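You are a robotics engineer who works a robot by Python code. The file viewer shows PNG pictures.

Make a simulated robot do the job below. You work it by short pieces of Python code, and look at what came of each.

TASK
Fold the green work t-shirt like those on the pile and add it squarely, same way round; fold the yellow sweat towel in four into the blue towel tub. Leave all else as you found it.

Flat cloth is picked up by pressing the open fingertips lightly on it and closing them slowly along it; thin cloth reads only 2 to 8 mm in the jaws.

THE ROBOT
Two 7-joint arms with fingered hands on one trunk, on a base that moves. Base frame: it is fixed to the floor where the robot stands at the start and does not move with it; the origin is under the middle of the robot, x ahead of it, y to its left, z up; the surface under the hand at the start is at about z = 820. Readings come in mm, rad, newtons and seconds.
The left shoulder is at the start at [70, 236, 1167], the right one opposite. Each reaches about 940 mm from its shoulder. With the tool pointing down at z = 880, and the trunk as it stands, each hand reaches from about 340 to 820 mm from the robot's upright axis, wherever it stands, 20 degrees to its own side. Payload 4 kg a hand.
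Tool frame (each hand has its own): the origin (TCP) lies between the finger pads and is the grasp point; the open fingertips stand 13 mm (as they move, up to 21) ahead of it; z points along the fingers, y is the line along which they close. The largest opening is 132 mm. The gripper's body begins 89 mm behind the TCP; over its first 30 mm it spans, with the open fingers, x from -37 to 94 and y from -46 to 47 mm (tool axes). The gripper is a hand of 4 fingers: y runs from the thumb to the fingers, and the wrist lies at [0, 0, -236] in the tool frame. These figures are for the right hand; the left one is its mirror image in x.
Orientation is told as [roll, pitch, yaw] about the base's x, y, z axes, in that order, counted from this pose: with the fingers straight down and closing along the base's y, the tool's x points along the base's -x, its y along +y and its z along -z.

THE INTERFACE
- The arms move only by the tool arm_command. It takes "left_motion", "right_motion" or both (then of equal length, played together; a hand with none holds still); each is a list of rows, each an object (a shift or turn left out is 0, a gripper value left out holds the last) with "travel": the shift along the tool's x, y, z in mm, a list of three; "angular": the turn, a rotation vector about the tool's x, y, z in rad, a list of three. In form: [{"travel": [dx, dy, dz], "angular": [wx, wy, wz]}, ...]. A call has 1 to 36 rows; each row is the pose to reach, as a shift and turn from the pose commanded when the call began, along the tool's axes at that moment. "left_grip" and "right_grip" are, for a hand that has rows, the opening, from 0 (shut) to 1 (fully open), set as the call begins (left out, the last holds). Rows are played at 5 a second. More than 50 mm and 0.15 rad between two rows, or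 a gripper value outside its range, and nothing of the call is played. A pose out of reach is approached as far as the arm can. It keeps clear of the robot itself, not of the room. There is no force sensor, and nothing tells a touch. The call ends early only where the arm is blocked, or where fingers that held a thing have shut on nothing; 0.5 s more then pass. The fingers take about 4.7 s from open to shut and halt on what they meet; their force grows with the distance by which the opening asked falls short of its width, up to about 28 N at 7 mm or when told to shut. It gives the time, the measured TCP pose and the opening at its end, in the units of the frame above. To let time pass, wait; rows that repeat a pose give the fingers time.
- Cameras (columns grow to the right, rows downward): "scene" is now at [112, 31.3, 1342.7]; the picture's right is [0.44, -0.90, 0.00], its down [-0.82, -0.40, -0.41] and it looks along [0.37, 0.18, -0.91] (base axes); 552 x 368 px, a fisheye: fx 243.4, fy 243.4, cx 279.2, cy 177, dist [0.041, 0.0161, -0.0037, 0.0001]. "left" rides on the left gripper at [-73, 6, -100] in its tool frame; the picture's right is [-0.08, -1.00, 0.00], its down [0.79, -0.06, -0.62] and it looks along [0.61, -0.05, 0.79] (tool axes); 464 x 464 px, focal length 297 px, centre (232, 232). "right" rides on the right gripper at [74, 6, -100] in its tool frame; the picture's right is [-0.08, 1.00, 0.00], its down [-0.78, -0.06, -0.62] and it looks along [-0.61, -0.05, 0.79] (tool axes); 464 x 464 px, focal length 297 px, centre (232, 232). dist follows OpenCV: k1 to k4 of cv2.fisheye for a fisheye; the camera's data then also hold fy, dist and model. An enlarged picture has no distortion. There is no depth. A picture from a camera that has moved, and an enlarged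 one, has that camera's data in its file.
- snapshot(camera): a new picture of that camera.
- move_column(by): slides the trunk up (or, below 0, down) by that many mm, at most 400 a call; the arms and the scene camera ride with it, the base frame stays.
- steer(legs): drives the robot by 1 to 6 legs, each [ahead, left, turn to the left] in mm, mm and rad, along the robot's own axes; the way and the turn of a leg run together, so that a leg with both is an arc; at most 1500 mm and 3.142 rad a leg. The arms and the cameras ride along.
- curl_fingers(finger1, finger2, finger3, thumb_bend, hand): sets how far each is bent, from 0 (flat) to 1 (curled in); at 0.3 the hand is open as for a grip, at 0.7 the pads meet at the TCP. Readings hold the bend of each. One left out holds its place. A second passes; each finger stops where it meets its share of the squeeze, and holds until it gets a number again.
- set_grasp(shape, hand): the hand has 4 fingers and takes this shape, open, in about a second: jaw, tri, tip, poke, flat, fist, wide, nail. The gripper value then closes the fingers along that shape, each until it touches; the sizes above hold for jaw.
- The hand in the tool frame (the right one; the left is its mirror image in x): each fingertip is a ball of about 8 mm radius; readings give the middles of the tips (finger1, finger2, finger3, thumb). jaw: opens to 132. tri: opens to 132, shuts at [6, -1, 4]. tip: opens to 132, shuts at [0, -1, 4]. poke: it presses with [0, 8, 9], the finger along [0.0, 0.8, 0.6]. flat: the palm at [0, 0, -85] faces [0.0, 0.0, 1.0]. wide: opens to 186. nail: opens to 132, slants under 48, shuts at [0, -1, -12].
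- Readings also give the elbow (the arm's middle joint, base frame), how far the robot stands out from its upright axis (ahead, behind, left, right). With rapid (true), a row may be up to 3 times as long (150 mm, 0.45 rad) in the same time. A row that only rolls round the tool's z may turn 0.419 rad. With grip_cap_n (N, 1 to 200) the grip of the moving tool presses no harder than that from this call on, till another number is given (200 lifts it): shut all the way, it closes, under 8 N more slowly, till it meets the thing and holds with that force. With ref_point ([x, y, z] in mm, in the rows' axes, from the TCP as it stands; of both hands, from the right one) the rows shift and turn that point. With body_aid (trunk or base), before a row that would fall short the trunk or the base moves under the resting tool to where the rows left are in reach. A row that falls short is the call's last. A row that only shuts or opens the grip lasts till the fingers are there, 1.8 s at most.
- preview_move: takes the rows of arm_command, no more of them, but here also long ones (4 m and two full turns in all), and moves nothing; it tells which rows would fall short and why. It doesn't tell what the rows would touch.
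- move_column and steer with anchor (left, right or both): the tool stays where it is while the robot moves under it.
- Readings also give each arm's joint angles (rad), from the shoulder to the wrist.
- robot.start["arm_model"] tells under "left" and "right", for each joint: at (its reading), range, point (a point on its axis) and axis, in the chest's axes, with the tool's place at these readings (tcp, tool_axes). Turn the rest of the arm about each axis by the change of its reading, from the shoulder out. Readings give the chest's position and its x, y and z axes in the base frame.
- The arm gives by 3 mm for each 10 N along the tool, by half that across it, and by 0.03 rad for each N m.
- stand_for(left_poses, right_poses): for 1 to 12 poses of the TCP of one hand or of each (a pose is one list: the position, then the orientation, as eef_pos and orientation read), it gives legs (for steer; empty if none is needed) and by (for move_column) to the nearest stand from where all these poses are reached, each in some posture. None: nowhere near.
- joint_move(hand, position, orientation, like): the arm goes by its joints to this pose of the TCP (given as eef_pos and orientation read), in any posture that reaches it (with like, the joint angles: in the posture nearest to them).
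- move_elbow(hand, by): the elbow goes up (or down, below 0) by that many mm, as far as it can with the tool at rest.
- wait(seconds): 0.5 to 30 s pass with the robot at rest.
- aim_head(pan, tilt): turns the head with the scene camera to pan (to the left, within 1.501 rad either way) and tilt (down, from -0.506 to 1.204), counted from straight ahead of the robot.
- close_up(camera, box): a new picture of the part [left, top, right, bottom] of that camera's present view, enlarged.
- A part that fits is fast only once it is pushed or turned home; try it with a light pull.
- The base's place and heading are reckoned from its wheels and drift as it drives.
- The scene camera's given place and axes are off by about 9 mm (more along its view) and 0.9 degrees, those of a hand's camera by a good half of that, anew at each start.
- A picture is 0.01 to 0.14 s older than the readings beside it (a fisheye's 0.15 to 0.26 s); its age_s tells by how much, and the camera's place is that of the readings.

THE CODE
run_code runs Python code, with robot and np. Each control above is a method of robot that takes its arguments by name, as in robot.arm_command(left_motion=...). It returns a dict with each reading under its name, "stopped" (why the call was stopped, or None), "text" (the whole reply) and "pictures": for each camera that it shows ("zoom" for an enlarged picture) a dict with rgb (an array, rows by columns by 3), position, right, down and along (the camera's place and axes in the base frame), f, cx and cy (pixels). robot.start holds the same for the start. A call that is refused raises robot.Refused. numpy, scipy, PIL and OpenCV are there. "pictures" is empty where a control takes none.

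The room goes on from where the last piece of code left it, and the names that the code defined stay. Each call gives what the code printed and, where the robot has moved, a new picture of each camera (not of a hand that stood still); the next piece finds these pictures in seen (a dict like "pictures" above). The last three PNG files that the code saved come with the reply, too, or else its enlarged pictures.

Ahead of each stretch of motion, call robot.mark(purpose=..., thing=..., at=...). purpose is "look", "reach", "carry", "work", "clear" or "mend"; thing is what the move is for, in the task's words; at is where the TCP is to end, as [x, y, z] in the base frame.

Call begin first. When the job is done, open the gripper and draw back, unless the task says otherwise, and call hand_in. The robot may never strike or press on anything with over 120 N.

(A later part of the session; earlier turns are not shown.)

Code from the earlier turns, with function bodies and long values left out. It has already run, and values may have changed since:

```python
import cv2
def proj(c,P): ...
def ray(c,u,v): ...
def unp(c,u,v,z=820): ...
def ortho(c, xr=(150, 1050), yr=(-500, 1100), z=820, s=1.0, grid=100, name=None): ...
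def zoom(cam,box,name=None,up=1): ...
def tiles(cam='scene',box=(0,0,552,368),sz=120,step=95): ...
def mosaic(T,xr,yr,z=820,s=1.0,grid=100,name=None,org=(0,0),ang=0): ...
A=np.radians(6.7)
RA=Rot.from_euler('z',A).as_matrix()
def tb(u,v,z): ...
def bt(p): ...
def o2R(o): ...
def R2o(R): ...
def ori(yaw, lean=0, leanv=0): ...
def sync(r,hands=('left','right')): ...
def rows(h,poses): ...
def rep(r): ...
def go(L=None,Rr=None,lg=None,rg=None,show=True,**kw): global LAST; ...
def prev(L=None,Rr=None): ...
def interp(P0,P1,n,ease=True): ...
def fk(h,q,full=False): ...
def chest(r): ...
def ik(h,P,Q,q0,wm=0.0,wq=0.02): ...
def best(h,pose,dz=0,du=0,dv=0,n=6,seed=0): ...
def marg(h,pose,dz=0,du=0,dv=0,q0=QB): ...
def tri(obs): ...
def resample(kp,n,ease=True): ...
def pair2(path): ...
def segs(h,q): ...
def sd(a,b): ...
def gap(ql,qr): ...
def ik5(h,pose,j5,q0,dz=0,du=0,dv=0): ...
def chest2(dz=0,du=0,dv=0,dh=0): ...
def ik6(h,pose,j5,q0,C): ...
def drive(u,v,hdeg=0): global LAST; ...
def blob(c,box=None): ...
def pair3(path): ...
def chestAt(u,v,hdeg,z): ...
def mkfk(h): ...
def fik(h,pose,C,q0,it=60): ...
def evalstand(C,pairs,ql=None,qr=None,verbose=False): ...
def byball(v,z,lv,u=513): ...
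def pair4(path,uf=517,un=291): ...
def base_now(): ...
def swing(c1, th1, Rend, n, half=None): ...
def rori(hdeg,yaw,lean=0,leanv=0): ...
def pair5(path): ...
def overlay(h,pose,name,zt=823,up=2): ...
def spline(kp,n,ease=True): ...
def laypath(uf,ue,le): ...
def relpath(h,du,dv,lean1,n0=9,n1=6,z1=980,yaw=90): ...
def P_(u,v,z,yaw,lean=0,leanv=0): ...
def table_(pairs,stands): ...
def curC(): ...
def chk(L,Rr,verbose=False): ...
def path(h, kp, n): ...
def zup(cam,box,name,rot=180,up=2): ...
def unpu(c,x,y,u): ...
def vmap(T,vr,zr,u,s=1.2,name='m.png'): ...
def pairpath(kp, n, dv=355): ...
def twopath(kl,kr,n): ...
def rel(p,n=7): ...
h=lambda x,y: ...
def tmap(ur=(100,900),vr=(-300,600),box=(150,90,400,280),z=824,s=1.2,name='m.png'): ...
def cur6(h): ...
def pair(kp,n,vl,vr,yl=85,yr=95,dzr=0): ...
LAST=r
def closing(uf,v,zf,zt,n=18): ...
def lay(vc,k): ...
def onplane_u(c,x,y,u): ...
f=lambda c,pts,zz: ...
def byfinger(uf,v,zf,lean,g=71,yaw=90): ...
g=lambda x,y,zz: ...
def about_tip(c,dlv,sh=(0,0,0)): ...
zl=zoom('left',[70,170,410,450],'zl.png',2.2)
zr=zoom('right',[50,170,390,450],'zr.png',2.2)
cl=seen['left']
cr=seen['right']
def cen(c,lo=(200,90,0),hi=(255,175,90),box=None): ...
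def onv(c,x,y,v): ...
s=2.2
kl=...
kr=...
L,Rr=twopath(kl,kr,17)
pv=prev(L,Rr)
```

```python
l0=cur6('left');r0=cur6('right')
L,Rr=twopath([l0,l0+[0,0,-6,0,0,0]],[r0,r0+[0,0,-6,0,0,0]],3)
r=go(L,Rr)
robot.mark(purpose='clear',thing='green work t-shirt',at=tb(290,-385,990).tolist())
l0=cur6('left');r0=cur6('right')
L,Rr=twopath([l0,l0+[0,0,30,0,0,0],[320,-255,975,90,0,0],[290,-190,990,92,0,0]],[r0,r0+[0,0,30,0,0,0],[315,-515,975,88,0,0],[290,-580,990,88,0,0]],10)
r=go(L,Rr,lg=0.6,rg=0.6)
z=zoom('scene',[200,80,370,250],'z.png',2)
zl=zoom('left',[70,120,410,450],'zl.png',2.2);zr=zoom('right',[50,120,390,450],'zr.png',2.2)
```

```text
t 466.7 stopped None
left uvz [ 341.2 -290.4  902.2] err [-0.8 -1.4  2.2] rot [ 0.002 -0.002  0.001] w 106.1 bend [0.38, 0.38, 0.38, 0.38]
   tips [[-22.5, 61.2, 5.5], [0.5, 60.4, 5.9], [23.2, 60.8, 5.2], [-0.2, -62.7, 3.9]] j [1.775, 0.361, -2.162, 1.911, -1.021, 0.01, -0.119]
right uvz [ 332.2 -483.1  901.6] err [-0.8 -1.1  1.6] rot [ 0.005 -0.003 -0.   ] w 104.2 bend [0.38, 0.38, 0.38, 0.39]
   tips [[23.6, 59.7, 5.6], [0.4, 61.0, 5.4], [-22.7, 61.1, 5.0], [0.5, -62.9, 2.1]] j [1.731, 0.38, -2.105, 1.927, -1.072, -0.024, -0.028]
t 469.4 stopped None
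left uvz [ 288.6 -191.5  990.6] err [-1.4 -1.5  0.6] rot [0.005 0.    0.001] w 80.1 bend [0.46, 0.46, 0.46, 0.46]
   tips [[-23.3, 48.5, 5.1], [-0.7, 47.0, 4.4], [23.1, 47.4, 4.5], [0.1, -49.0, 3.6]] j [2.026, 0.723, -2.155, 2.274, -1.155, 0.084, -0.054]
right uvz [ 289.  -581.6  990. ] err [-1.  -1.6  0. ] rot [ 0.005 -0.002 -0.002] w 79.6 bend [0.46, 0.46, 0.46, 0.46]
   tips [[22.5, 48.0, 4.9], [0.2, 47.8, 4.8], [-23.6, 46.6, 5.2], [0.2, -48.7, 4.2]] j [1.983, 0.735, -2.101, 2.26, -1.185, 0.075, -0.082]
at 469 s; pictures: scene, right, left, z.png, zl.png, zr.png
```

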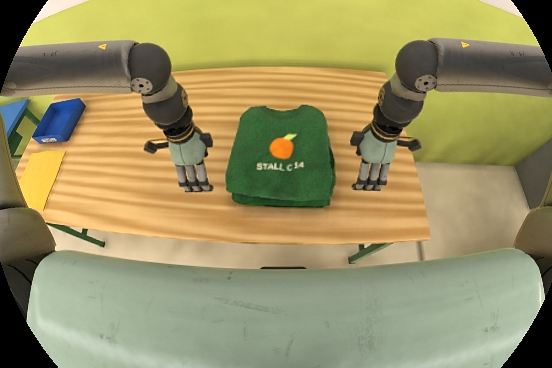

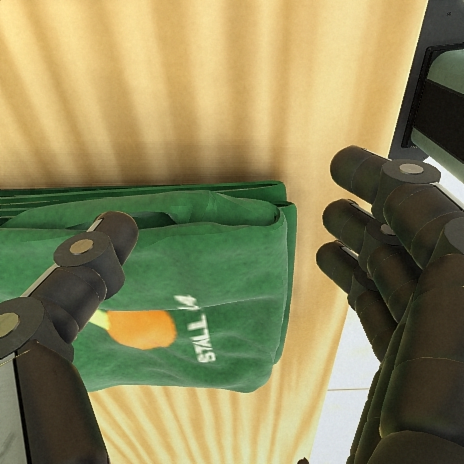

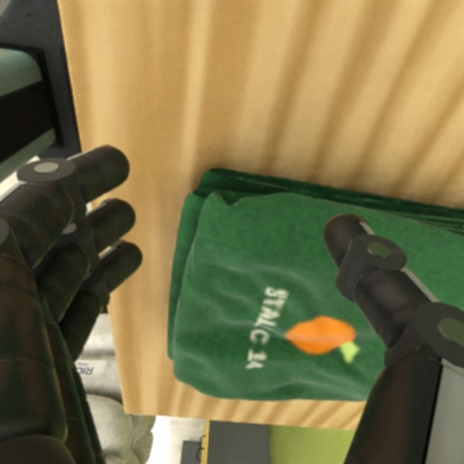

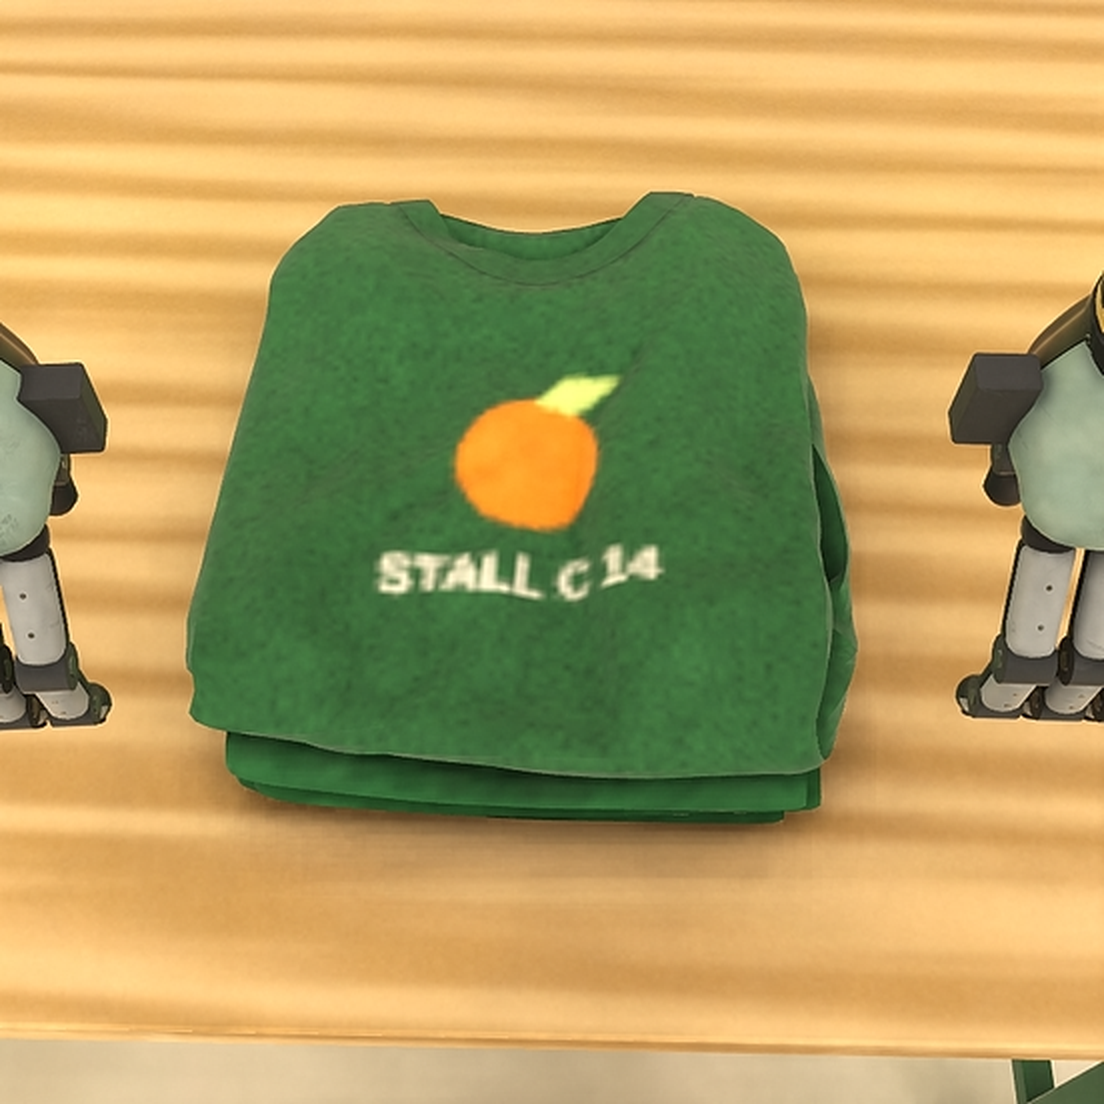

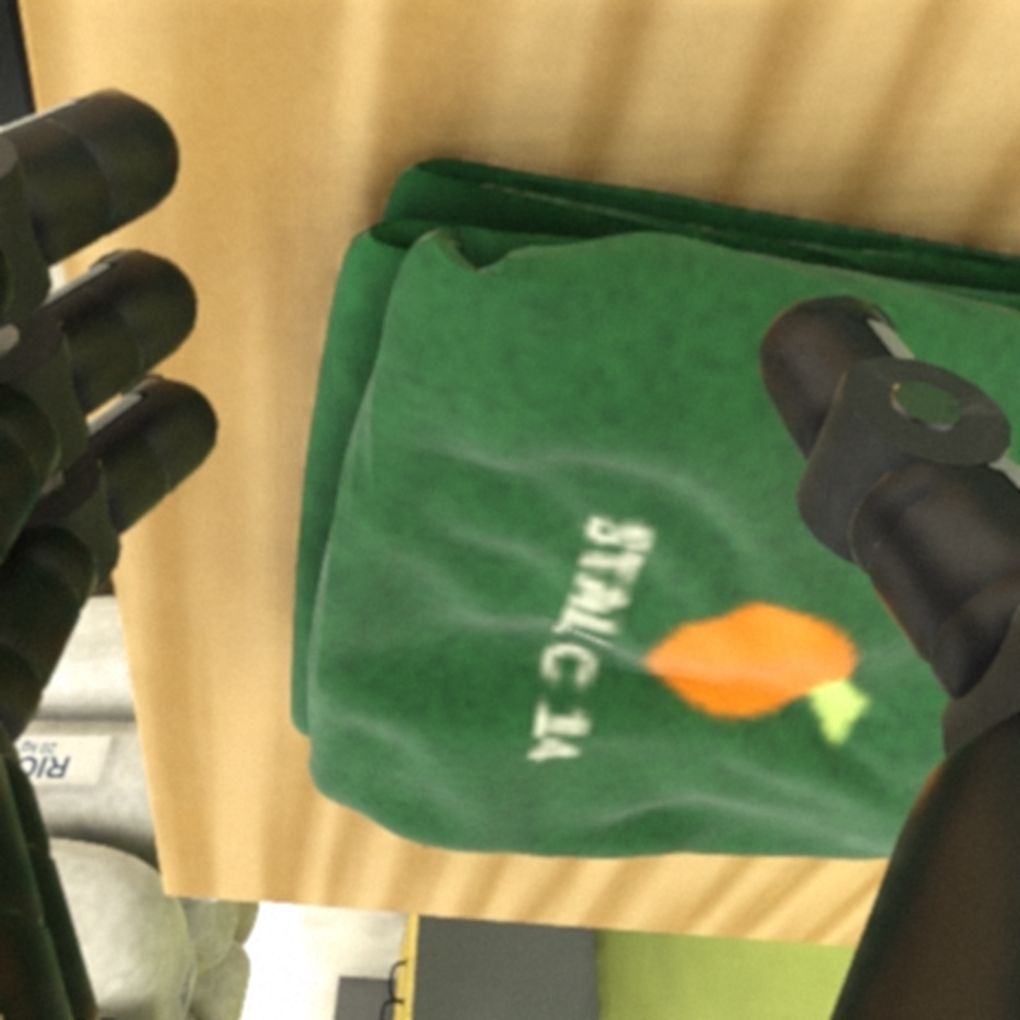

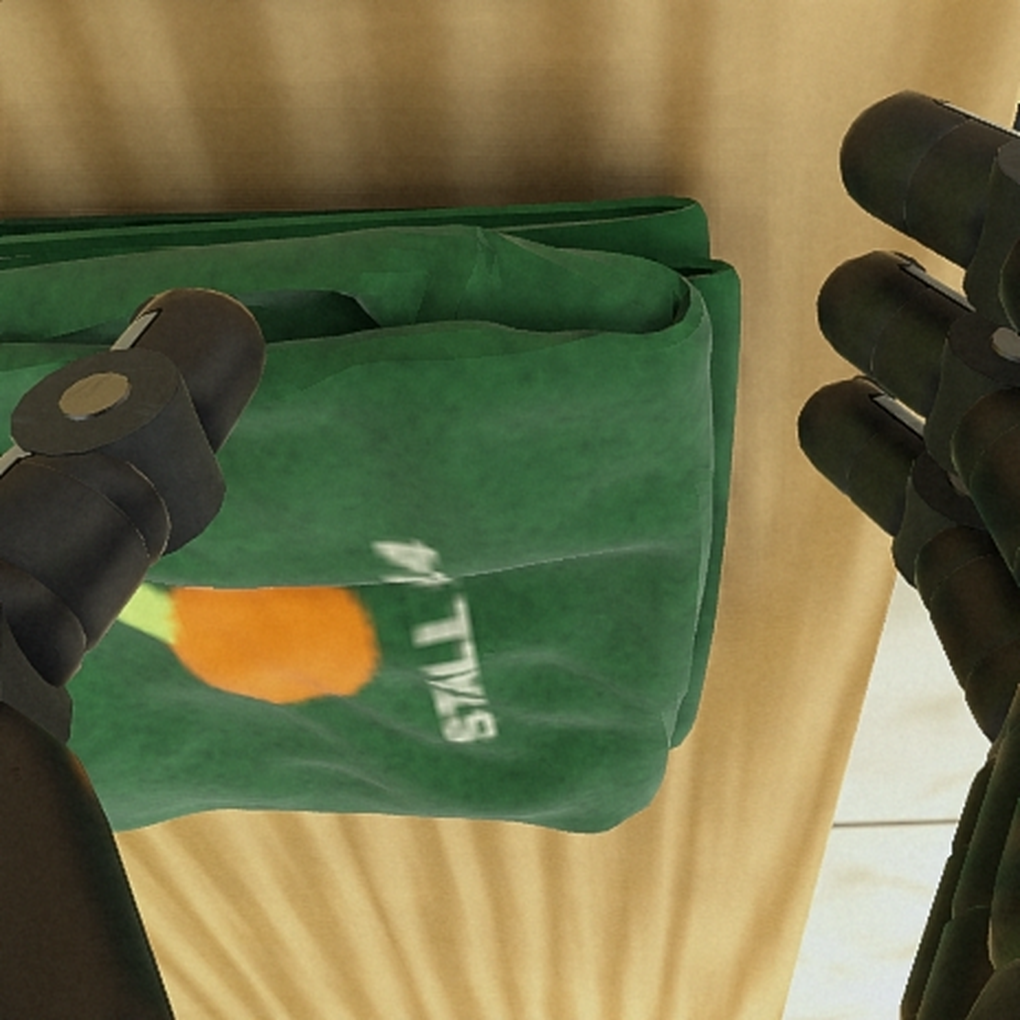

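```python
c=mosaic([z],(200,650),(-600,-150),z=895,s=2,grid=50,ang=A,name='m2.png')
s=2.2
print('L side sil',[onv(zr,x/s,y/s,-275) for x,y in[(600,832),(450,820),(250,808),(120,830)]])
print('R side sil',[onv(zl,x/s,y/s,-490) for x,y in[(340,805),(430,848),(620,856),(880,857)]])
print('R loop',[onv(zr,x/s,y/s,-520) for x,y in[(620,258),(690,290),(650,332),(450,322)]])
zs=zoom('scene',[0,60,150,260],'zs.png',1.6)
```

```text
L side sil [[302.0, -275.0, 926.0], [365.0, -275.0, 918.0], [454.0, -275.0, 909.0], [511.0, -275.0, 915.0]]
R side sil [[263.0, -490.0, 917.0], [301.0, -490.0, 932.0], [377.0, -490.0, 931.0], [487.0, -490.0, 926.0]]
R loop [[275.0, -520.0, 879.0], [258.0, -520.0, 898.0], [270.0, -520.0, 914.0], [321.0, -520.0, 902.0]]
at 469 s; pictures: m2.png, zs.png
```

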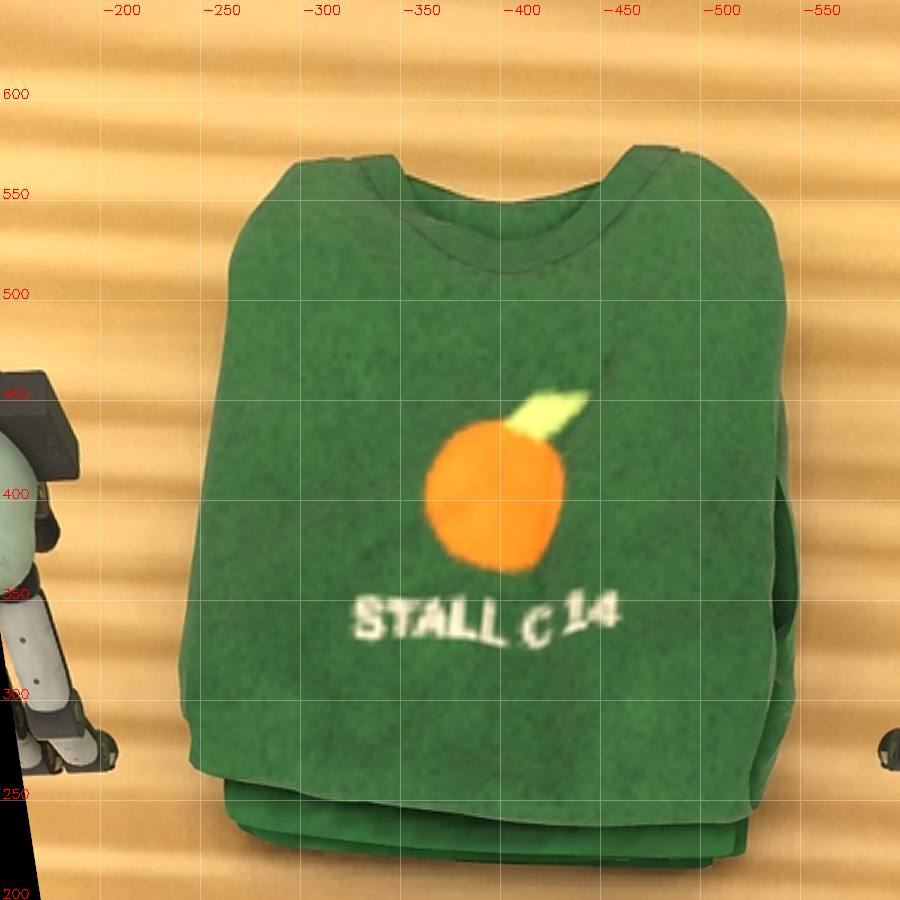

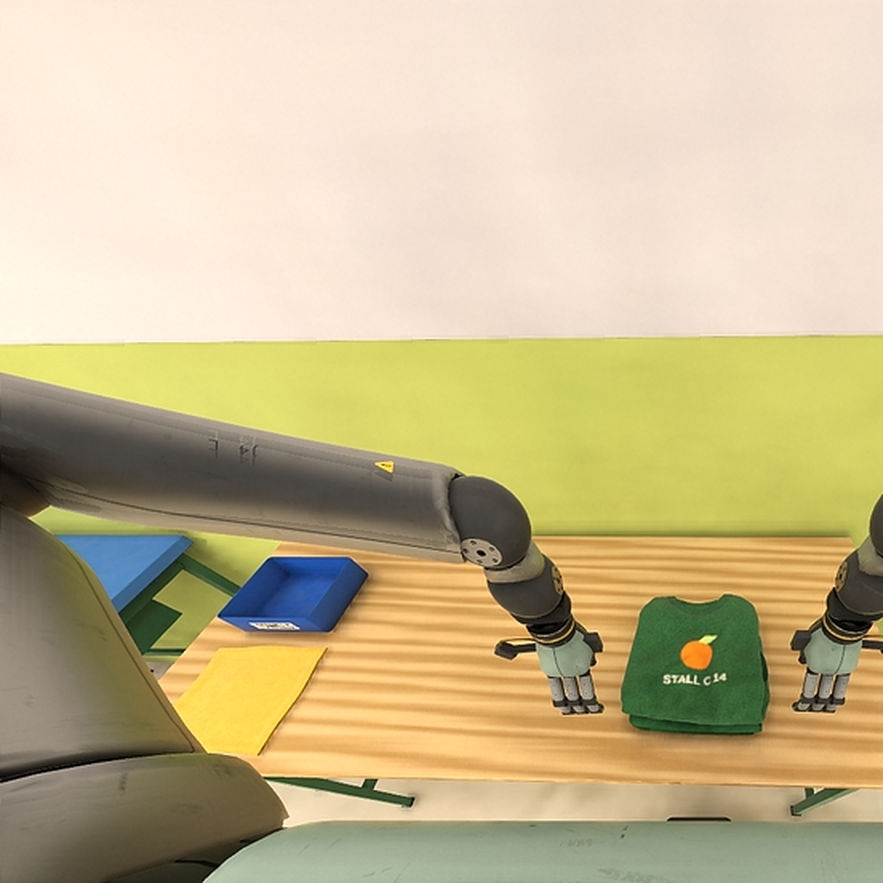

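```python
for zz in(700,820,900,1000): print(zz,[bt(unp(zs,x/1.6,y/1.6,zz)).round(0)[:2].tolist() for x,y in[(192,540),(118,612),(280,542),(160,680)]])
print('towel',[bt(unp(zs,x/1.6,y/1.6,823)).round(0)[:2].tolist() for x,y in[(218,649),(327,647),(258,755)]])
ql0=np.array(LAST['left_joint angles']);qr0=np.array(LAST['right_joint angles'])
def tw(vc,k): return [(P_(u,vc+100,z,90,le),P_(u,vc-100,z,90,le)) for u,z,le in k]
K=[(215,900,0),(215,832,0),(240,920,0),(340,975,0),(440,920,0),(465,842,0),(475,900,-8)]
for ub in(-130,-160,-190,-220):
    for cz in(1260,1311,1380):
        print(ub,cz,np.round(evalstand(chestAt(ub,690,0,cz),tw(690,K),ql0,qr0),2))
```

```text
700 [[1040.0, 1411.0], [706.0, 1413.0], [1026.0, 1088.0], [460.0, 1101.0]]
820 [[883.0, 1138.0], [600.0, 1140.0], [872.0, 864.0], [391.0, 876.0]]
900 [[778.0, 956.0], [529.0, 958.0], [768.0, 715.0], [345.0, 725.0]]
1000 [[647.0, 729.0], [441.0, 730.0], [639.0, 529.0], [288.0, 537.0]]
towel [[477.0, 791.0], [481.0, 523.0], [205.0, 530.0]]
-130 1260 [0.00e+00 1.80e-01 1.84e+02]
-130 1311 [  0.     0.26 187.  ]
-130 1380 [  0.    0.4 189. ]
-160 1260 [  0.     0.27 176.  ]
-160 1311 [  0.     0.35 178.  ]
-160 1380 [  0.     0.42 178.  ]
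-190 1260 [  0.     0.36 165.  ]
-190 1311 [  0.     0.38 165.  ]
-190 1380 [  0.     0.28 152.  ]
-220 1260 [  0.     0.33 145.  ]
-220 1311 [  0.     0.17 135.  ]
-220 1380 [132.15   0.    72.  ]
at 469 s; pictures: none, as the robot has not moved
```

```python
robot.mark(purpose='reach',thing='yellow sweat towel',at=tb(250,665,990).tolist())
r=drive(-155,665,0);sync(r)
z=zoom('scene',[190,60,380,250],'z.png',2)
mosaic([z],(120,800),(420,940),z=823,s=1.5,grid=50,ang=A,name='m2.png');
```

```text
base [-144.3  667.2    0. ] -0.8 None
t 474.7 stopped None
left uvz [264.6 860.  989.9] err [ 1.5 -0.4 -0.1] rot [0.004 0.    0.001] w 80.1 bend [0.46, 0.46, 0.46, 0.46]
   tips [[-23.3, 48.5, 5.1], [-0.7, 47.0, 4.4], [23.1, 47.4, 4.5], [0.1, -49.0, 3.6]] j [2.025, 0.721, -2.155, 2.274, -1.155, 0.084, -0.056]
right uvz [262.1 470.5 990.1] err [1.7 0.1 0.1] rot [-0.    -0.002 -0.002] w 79.6 bend [0.46, 0.46, 0.46, 0.46]
   tips [[22.5, 48.0, 4.9], [0.2, 47.8, 4.8], [-23.6, 46.6, 5.2], [0.2, -48.7, 4.2]] j [1.981, 0.73, -2.101, 2.258, -1.189, 0.077, -0.079]
at 475 s; pictures: scene, right, left, z.png, m2.png
```

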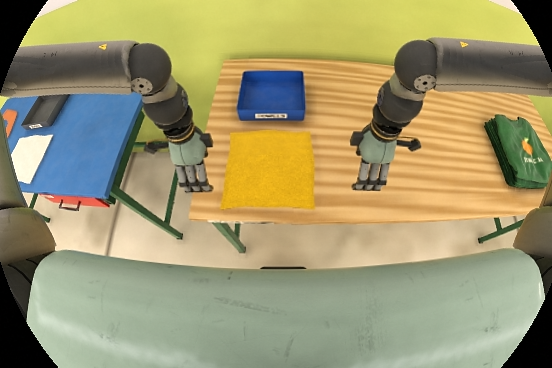

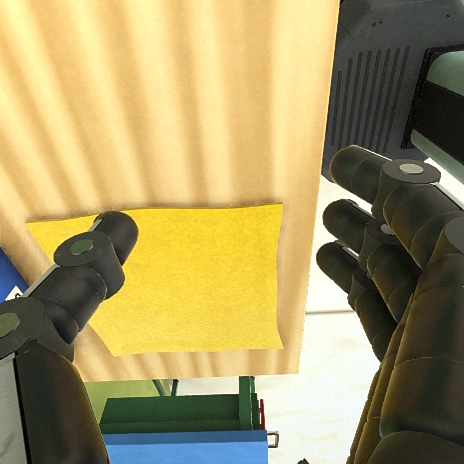

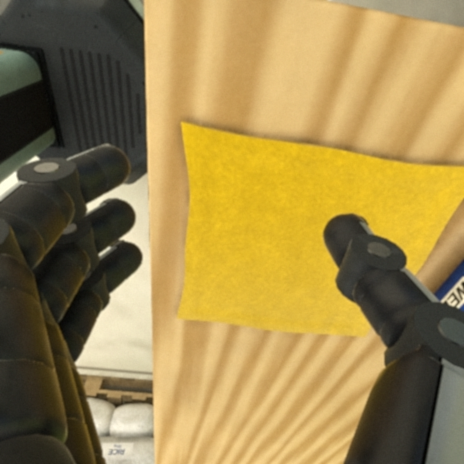

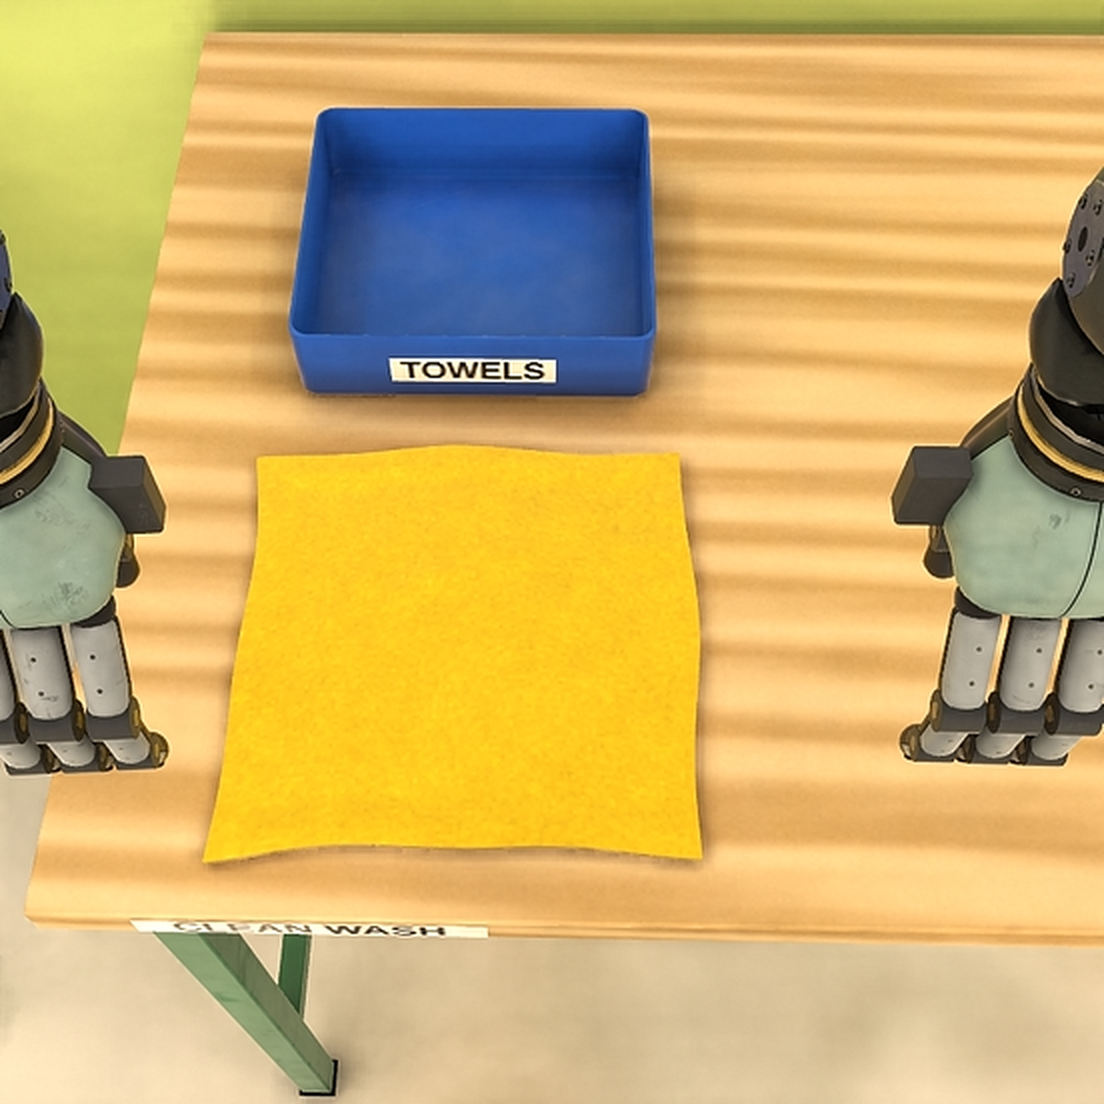

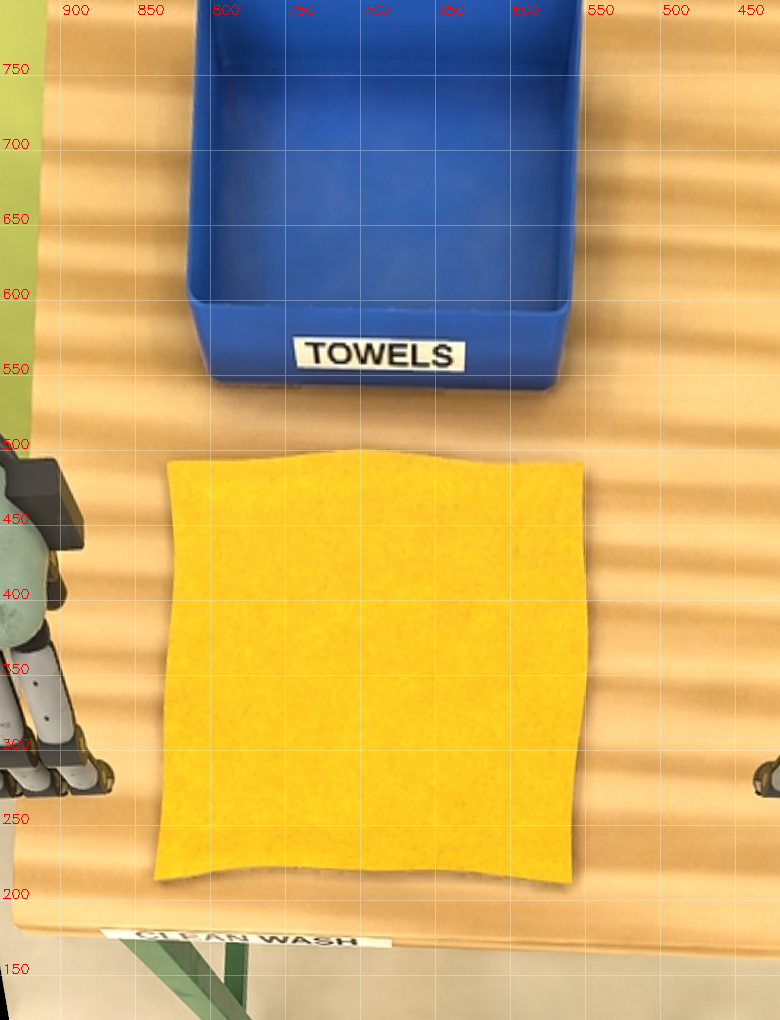

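```python
cl=seen['left'];cr=seen['right']
print('near L',tri([(cl,181,122),(cr,282,349)]),'near R',tri([(cl,178,317),(cr,283,203)]))
print('L cam',[bt(unp(cl,x,y,823)).round(0)[:2].tolist() for x,y in[(181,122),(188,170),(186,250),(178,317),(330,147),(463,166),(364,336)]])
print('R cam',[bt(unp(cr,x,y,823)).round(0)[:2].tolist() for x,y in[(283,203),(277,260),(276,320),(282,349),(150,209),(26,223),(116,356)]])
print('scene',[bt(unp(z,x/2,y/2,823)).round(0)[:2].tolist() for x,y in[(203,862),(320,845),(520,846),(703,859),(679,453),(460,445),(257,458)]])
print('table edge',[bt(unp(cl,x,y,820)).round(0)[:2].tolist() for x,y in[(147,130),(151,300)]],[bt(unp(cr,x,y,820)).round(0)[:2].tolist() for x,y in[(319,200),(300,370)]])
print('tub base',[bt(unp(z,x/2,y/2,820)).round(0)[:2].tolist() for x,y in[(305,393),(648,396)]])
for h in(875,885,895): print('rim',h,[bt(unp(z,x/2,y/2,h)).round(0)[:2].tolist() for x,y in[(289,335),(657,337),(650,110),(316,108)]])
print('floor far',[bt(unp(z,x/2,y/2,823)).round(0)[:2].tolist() for x,y in[(333,177),(638,178)]])
```

```text
near L (array([224.6, 846.5, 830.9]), [[2.7, 0.2], [1.4, 0.1]]) near R (array([219.5, 569.7, 828.6]), [[0.9, -0.0], [1.2, -0.0]])
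L cam [[221.0, 844.0], [228.0, 798.0], [227.0, 694.0], [217.0, 562.0], [359.0, 836.0], [493.0, 831.0], [505.0, 545.0]]
R cam [[220.0, 573.0], [229.0, 656.0], [234.0, 779.0], [226.0, 860.0], [362.0, 564.0], [505.0, 565.0], [507.0, 848.0]]
scene [[214.0, 837.0], [223.0, 773.0], [221.0, 661.0], [212.0, 559.0], [492.0, 551.0], [501.0, 696.0], [492.0, 829.0]]
table edge [[190.0, 832.0], [180.0, 592.0]] [[182.0, 576.0], [195.0, 940.0]]
tub base [[548.0, 801.0], [543.0, 568.0]]
rim 875 [[549.0, 804.0], [544.0, 568.0], [757.0, 559.0], [762.0, 798.0]]
rim 885 [[540.0, 801.0], [535.0, 569.0], [744.0, 561.0], [750.0, 796.0]]
rim 895 [[531.0, 799.0], [526.0, 571.0], [732.0, 562.0], [737.0, 794.0]]
floor far [[752.0, 792.0], [748.0, 563.0]]
at 475 s; pictures: none, as the robot has not moved
```

```python
robot.mark(purpose='reach',thing='near edge of the yellow sweat towel',at=tb(240,706,833).tolist())
kl=[cur6('left'),[250,825,915,90,0,0],[243,808,858,89,0,0],[243,808,833,89,0,0]]
kr=[cur6('right'),[246,575,915,90,0,0],[238,607,858,89,0,0],[238,608,833,89,0,0]]
L,Rr=twopath(kl,kr,13)
print(chk(L,Rr));pv=prev(L,Rr)
if 'every row' in pv['text']: r=go(L,Rr,lg=0.31,rg=0.31)
z=zoom('scene',[200,140,340,230],'z.png',2)
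```

```text
(np.float64(5.016328628520364e-13), np.float64(0.2485784214388569), 200)
every row is in reach
left fingertips at the last pose, as now bent (base frame): [[97.0, 848.0, 828.0], [99.0, 825.0, 828.0], [103.0, 802.0, 828.0], [196.0, 834.0, 829.0]]
right fingertips at the last pose, as now bent (base frame): [[120.0, 603.0, 828.0], [117.0, 626.0, 828.0], [116.0, 649.0, 828.0], [214.0, 636.0, 829.0]]
t 477.8 stopped None
left uvz [243.7 806.8 836.6] err [ 0.7 -1.2  3.6] rot [-0.    -0.012  0.001] w 41.0 bend [0.58, 0.57, 0.58, 0.58]
   tips [[-22.9, 28.8, 5.2], [0.0, 28.6, 5.1], [22.5, 27.5, 4.8], [-0.2, -29.6, 3.6]] j [1.597, 0.515, -2.192, 2.077, -1.012, -0.274, -0.093]
right uvz [237.1 607.4 834.3] err [-0.9 -0.6  1.3] rot [-0.002 -0.005 -0.   ] w 41.0 bend [0.58, 0.58, 0.58, 0.58]
   tips [[22.9, 28.2, 4.2], [-0.8, 27.1, 4.8], [-23.7, 28.7, 4.8], [0.0, -30.1, 3.9]] j [1.574, 0.241, -2.143, 1.962, -1.035, -0.213, 0.094]
at 478 s; pictures: scene, right, left, z.png
```

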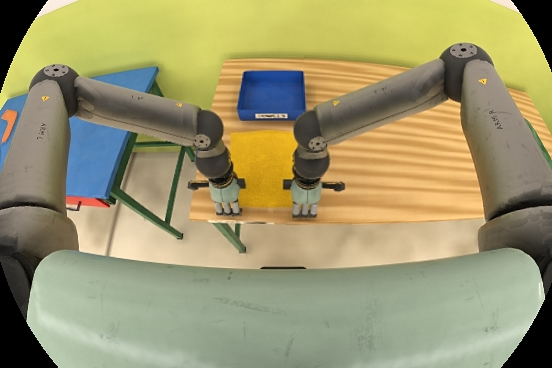

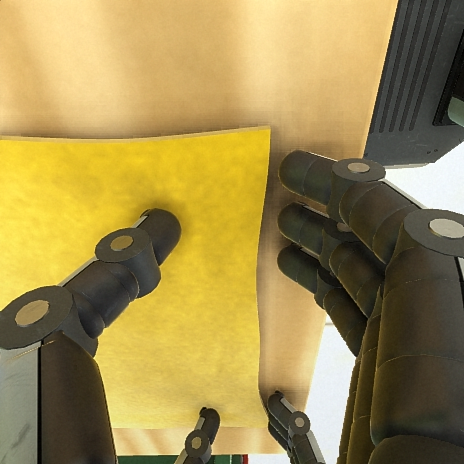

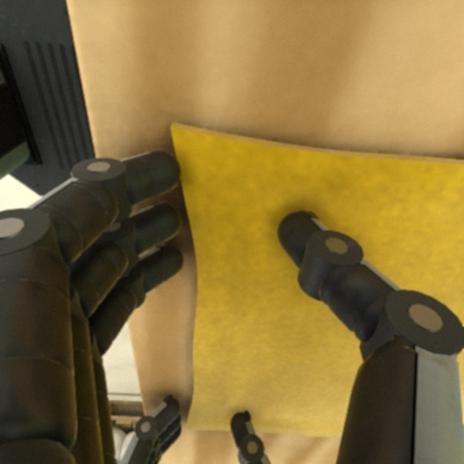

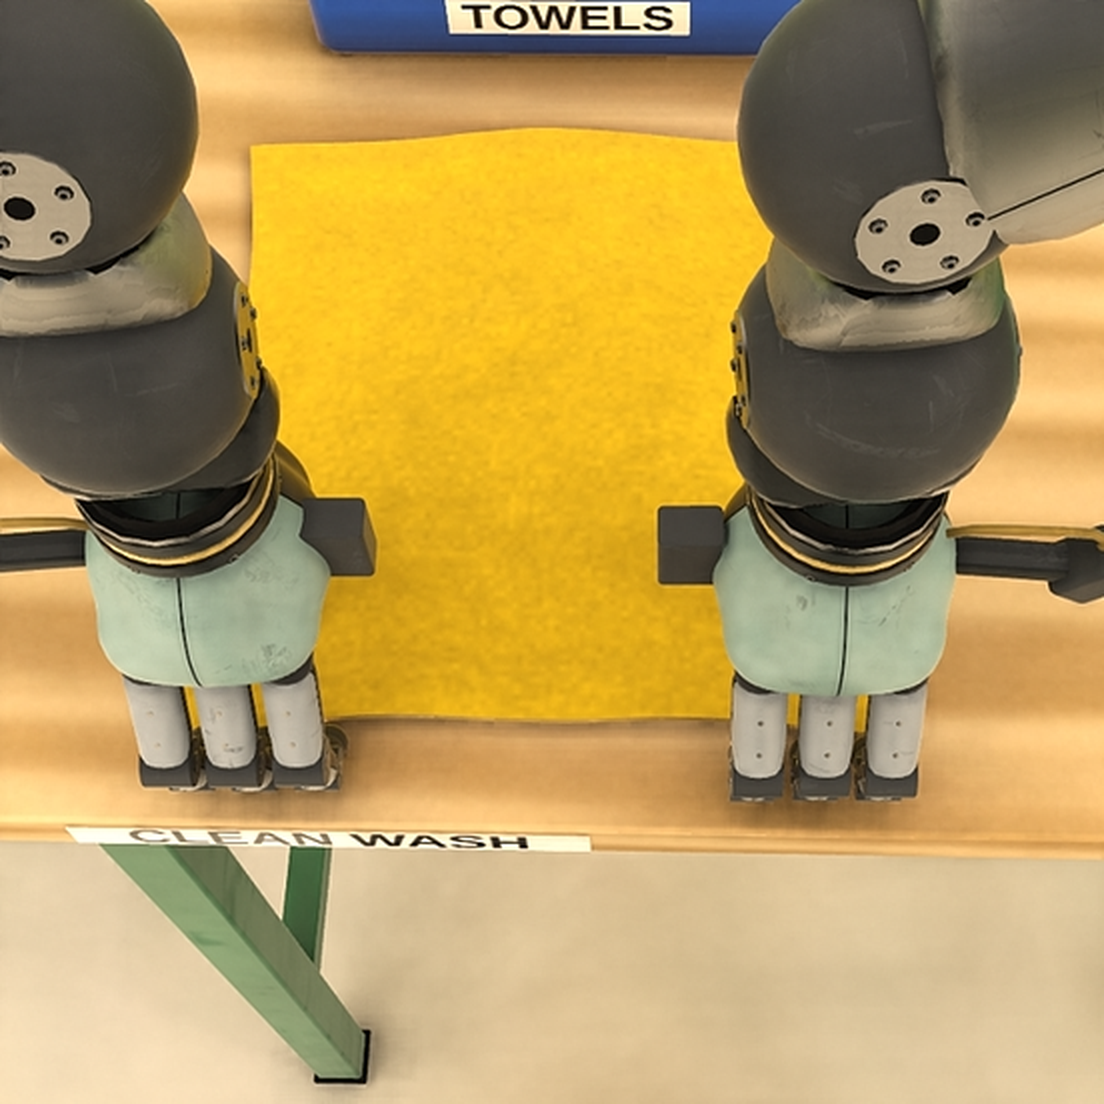

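```python
robot.mark(purpose='work',thing='fold the yellow sweat towel in half',at=tb(462,698,842).tolist())
l0=cur6('left');r0=cur6('right');L=[];Rr=[]
for i in range(1,12):
    du=min(16,max(0,(i-1)*2.3))
    L.append(P_(l0[0]+du,l0[1],834,89));Rr.append(P_(r0[0]+du,r0[1],832.5,89))
r=go(L,Rr,lg=0,rg=0)
```

```text
t 482.6 stopped None
left uvz [258.2 805.5 835.7] err [-0.8 -2.5  1.7] rot [-0.002 -0.005 -0.003] w 6.1 bend [0.76, 0.73, 0.76, 0.63]
   tips [[-22.8, -6.6, 0.7], [-0.4, 0.9, 5.1], [22.7, -7.2, 2.0], [0.3, -19.3, 2.1]] j [1.599, 0.51, -2.183, 2.026, -1.009, -0.236, -0.133]
right uvz [252.8 608.6 836. ] err [-1.2  0.6  3.5] rot [ 0.004 -0.     0.004] w 0.0 bend [0.79, 0.67, 0.76, 0.77]
   tips [[22.9, -12.3, -1.9], [-0.7, 10.5, 9.3], [-22.2, -6.9, 0.8], [0.0, 0.2, -4.0]] j [1.581, 0.246, -2.136, 1.916, -1.028, -0.175, 0.047]
at 483 s; pictures: scene, right, left
```

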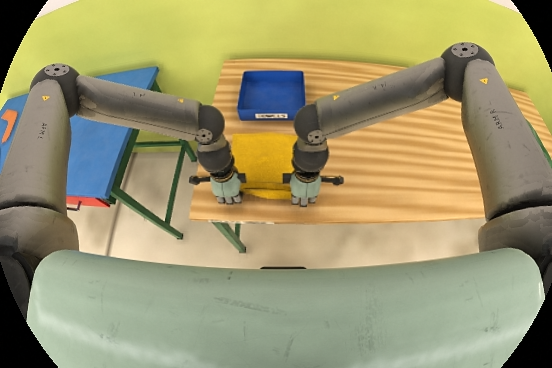

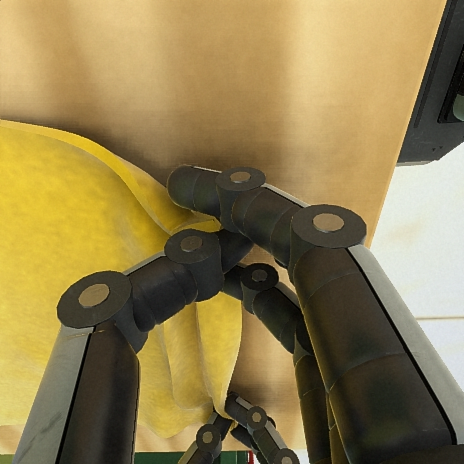

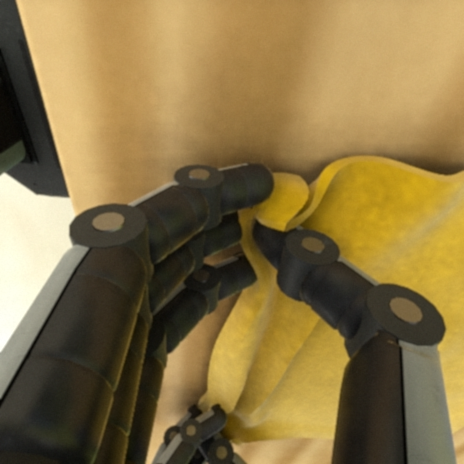

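```python
zr=zoom('right',[110,130,330,350],'zr.png',2);zl=zoom('left',[140,360,260,464],'zl.png',2)
z=zoom('scene',[200,125,340,215],'z.png',2)
```

```text
at 483 s; pictures: zr.png, zl.png, z.png
```

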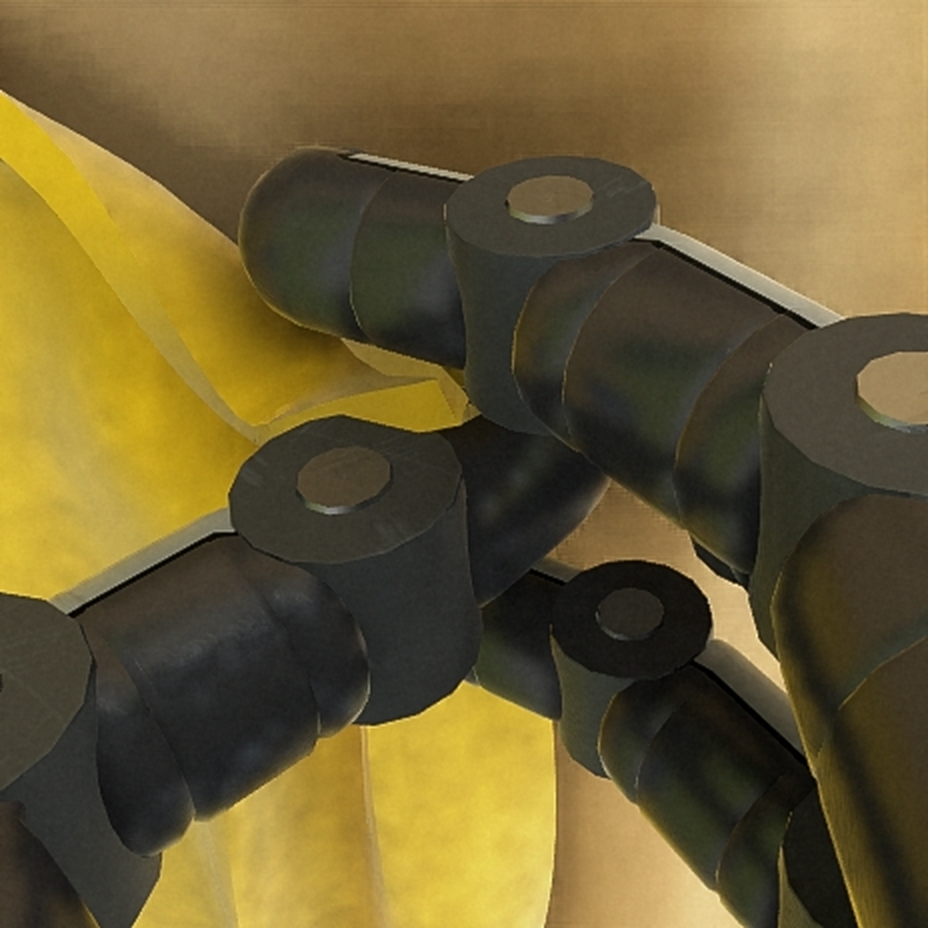

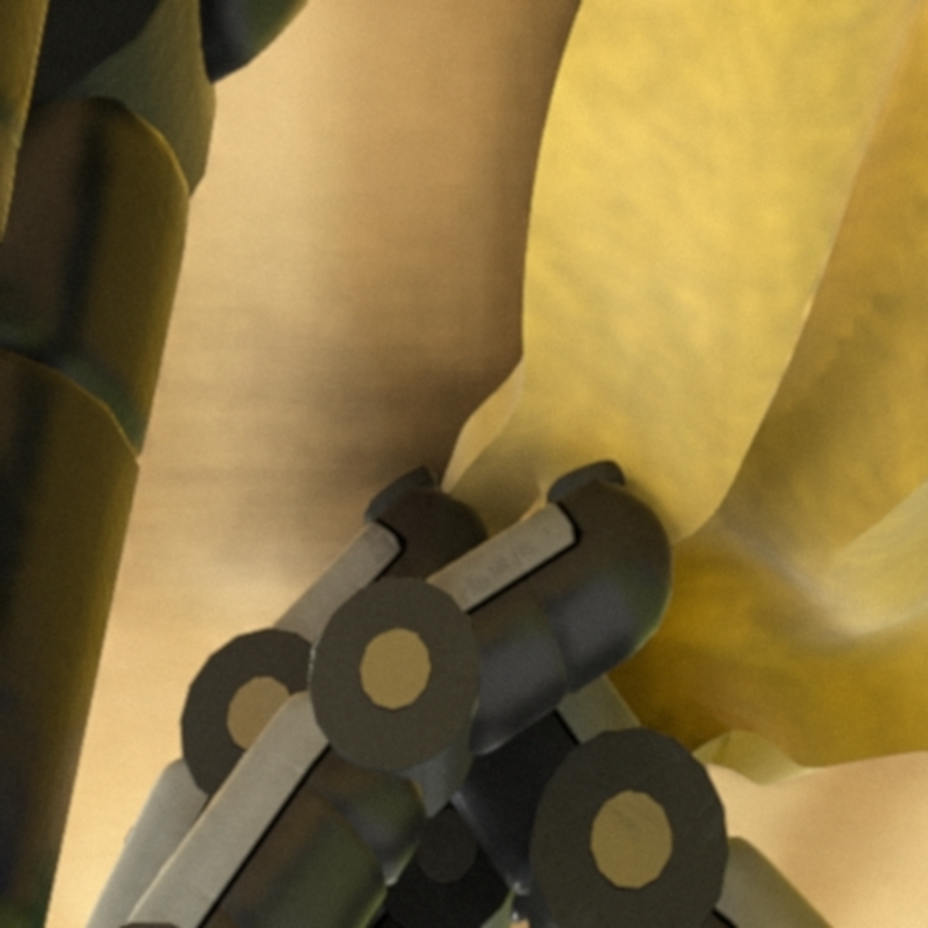

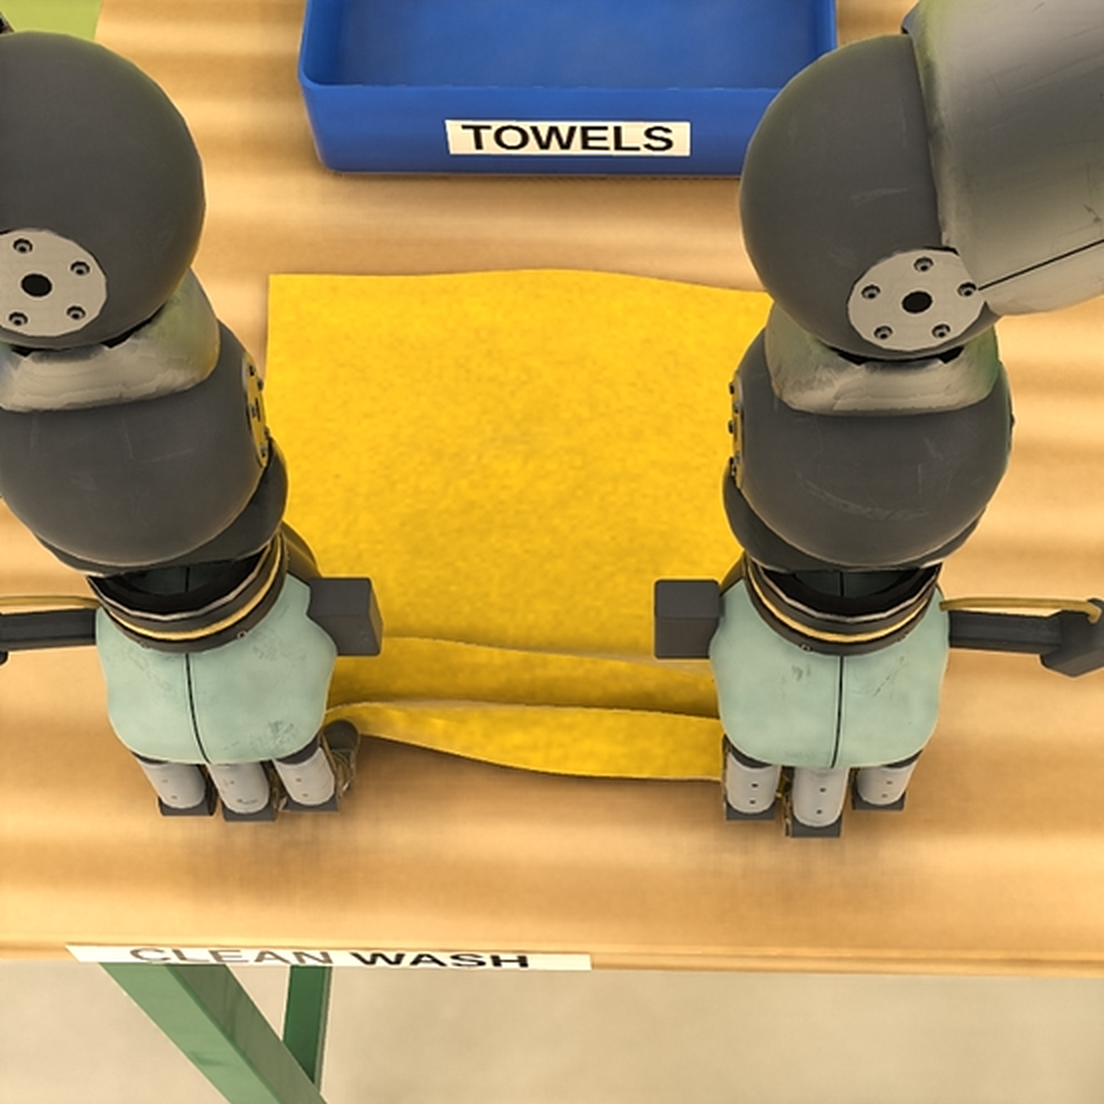

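```python
l0=cur6('left');r0=cur6('right')
L,Rr=twopath([l0,[264,808,875,89,0,0]],[r0,[258,607,875,89,0,0]],5)
r=go(L,Rr)
z=zoom('scene',[200,125,340,215],'z.png',2)
```

```text
t 484.1 stopped None
left uvz [263.3 807.  875.8] err [-0.7 -1.   0.8] rot [-0.    -0.002 -0.003] w 6.1 bend [0.76, 0.73, 0.77, 0.63]
   tips [[-22.8, -6.8, 1.2], [-0.4, 0.9, 5.1], [22.8, -8.4, 0.4], [0.5, -17.8, 2.4]] j [1.679, 0.538, -2.138, 2.091, -1.075, -0.169, -0.091]
right uvz [257.4 607.2 875.8] err [-0.6  0.2  0.8] rot [-0.    -0.002 -0.   ] w 0.0 bend [0.79, 0.66, 0.79, 0.78]
   tips [[23.3, -13.4, -1.8], [0.2, 11.2, 9.0], [-23.0, -11.6, -2.1], [0.5, 1.6, -1.9]] j [1.667, 0.267, -2.096, 1.986, -1.073, -0.115, 0.098]
at 484 s; pictures: scene, right, left, z.png
```

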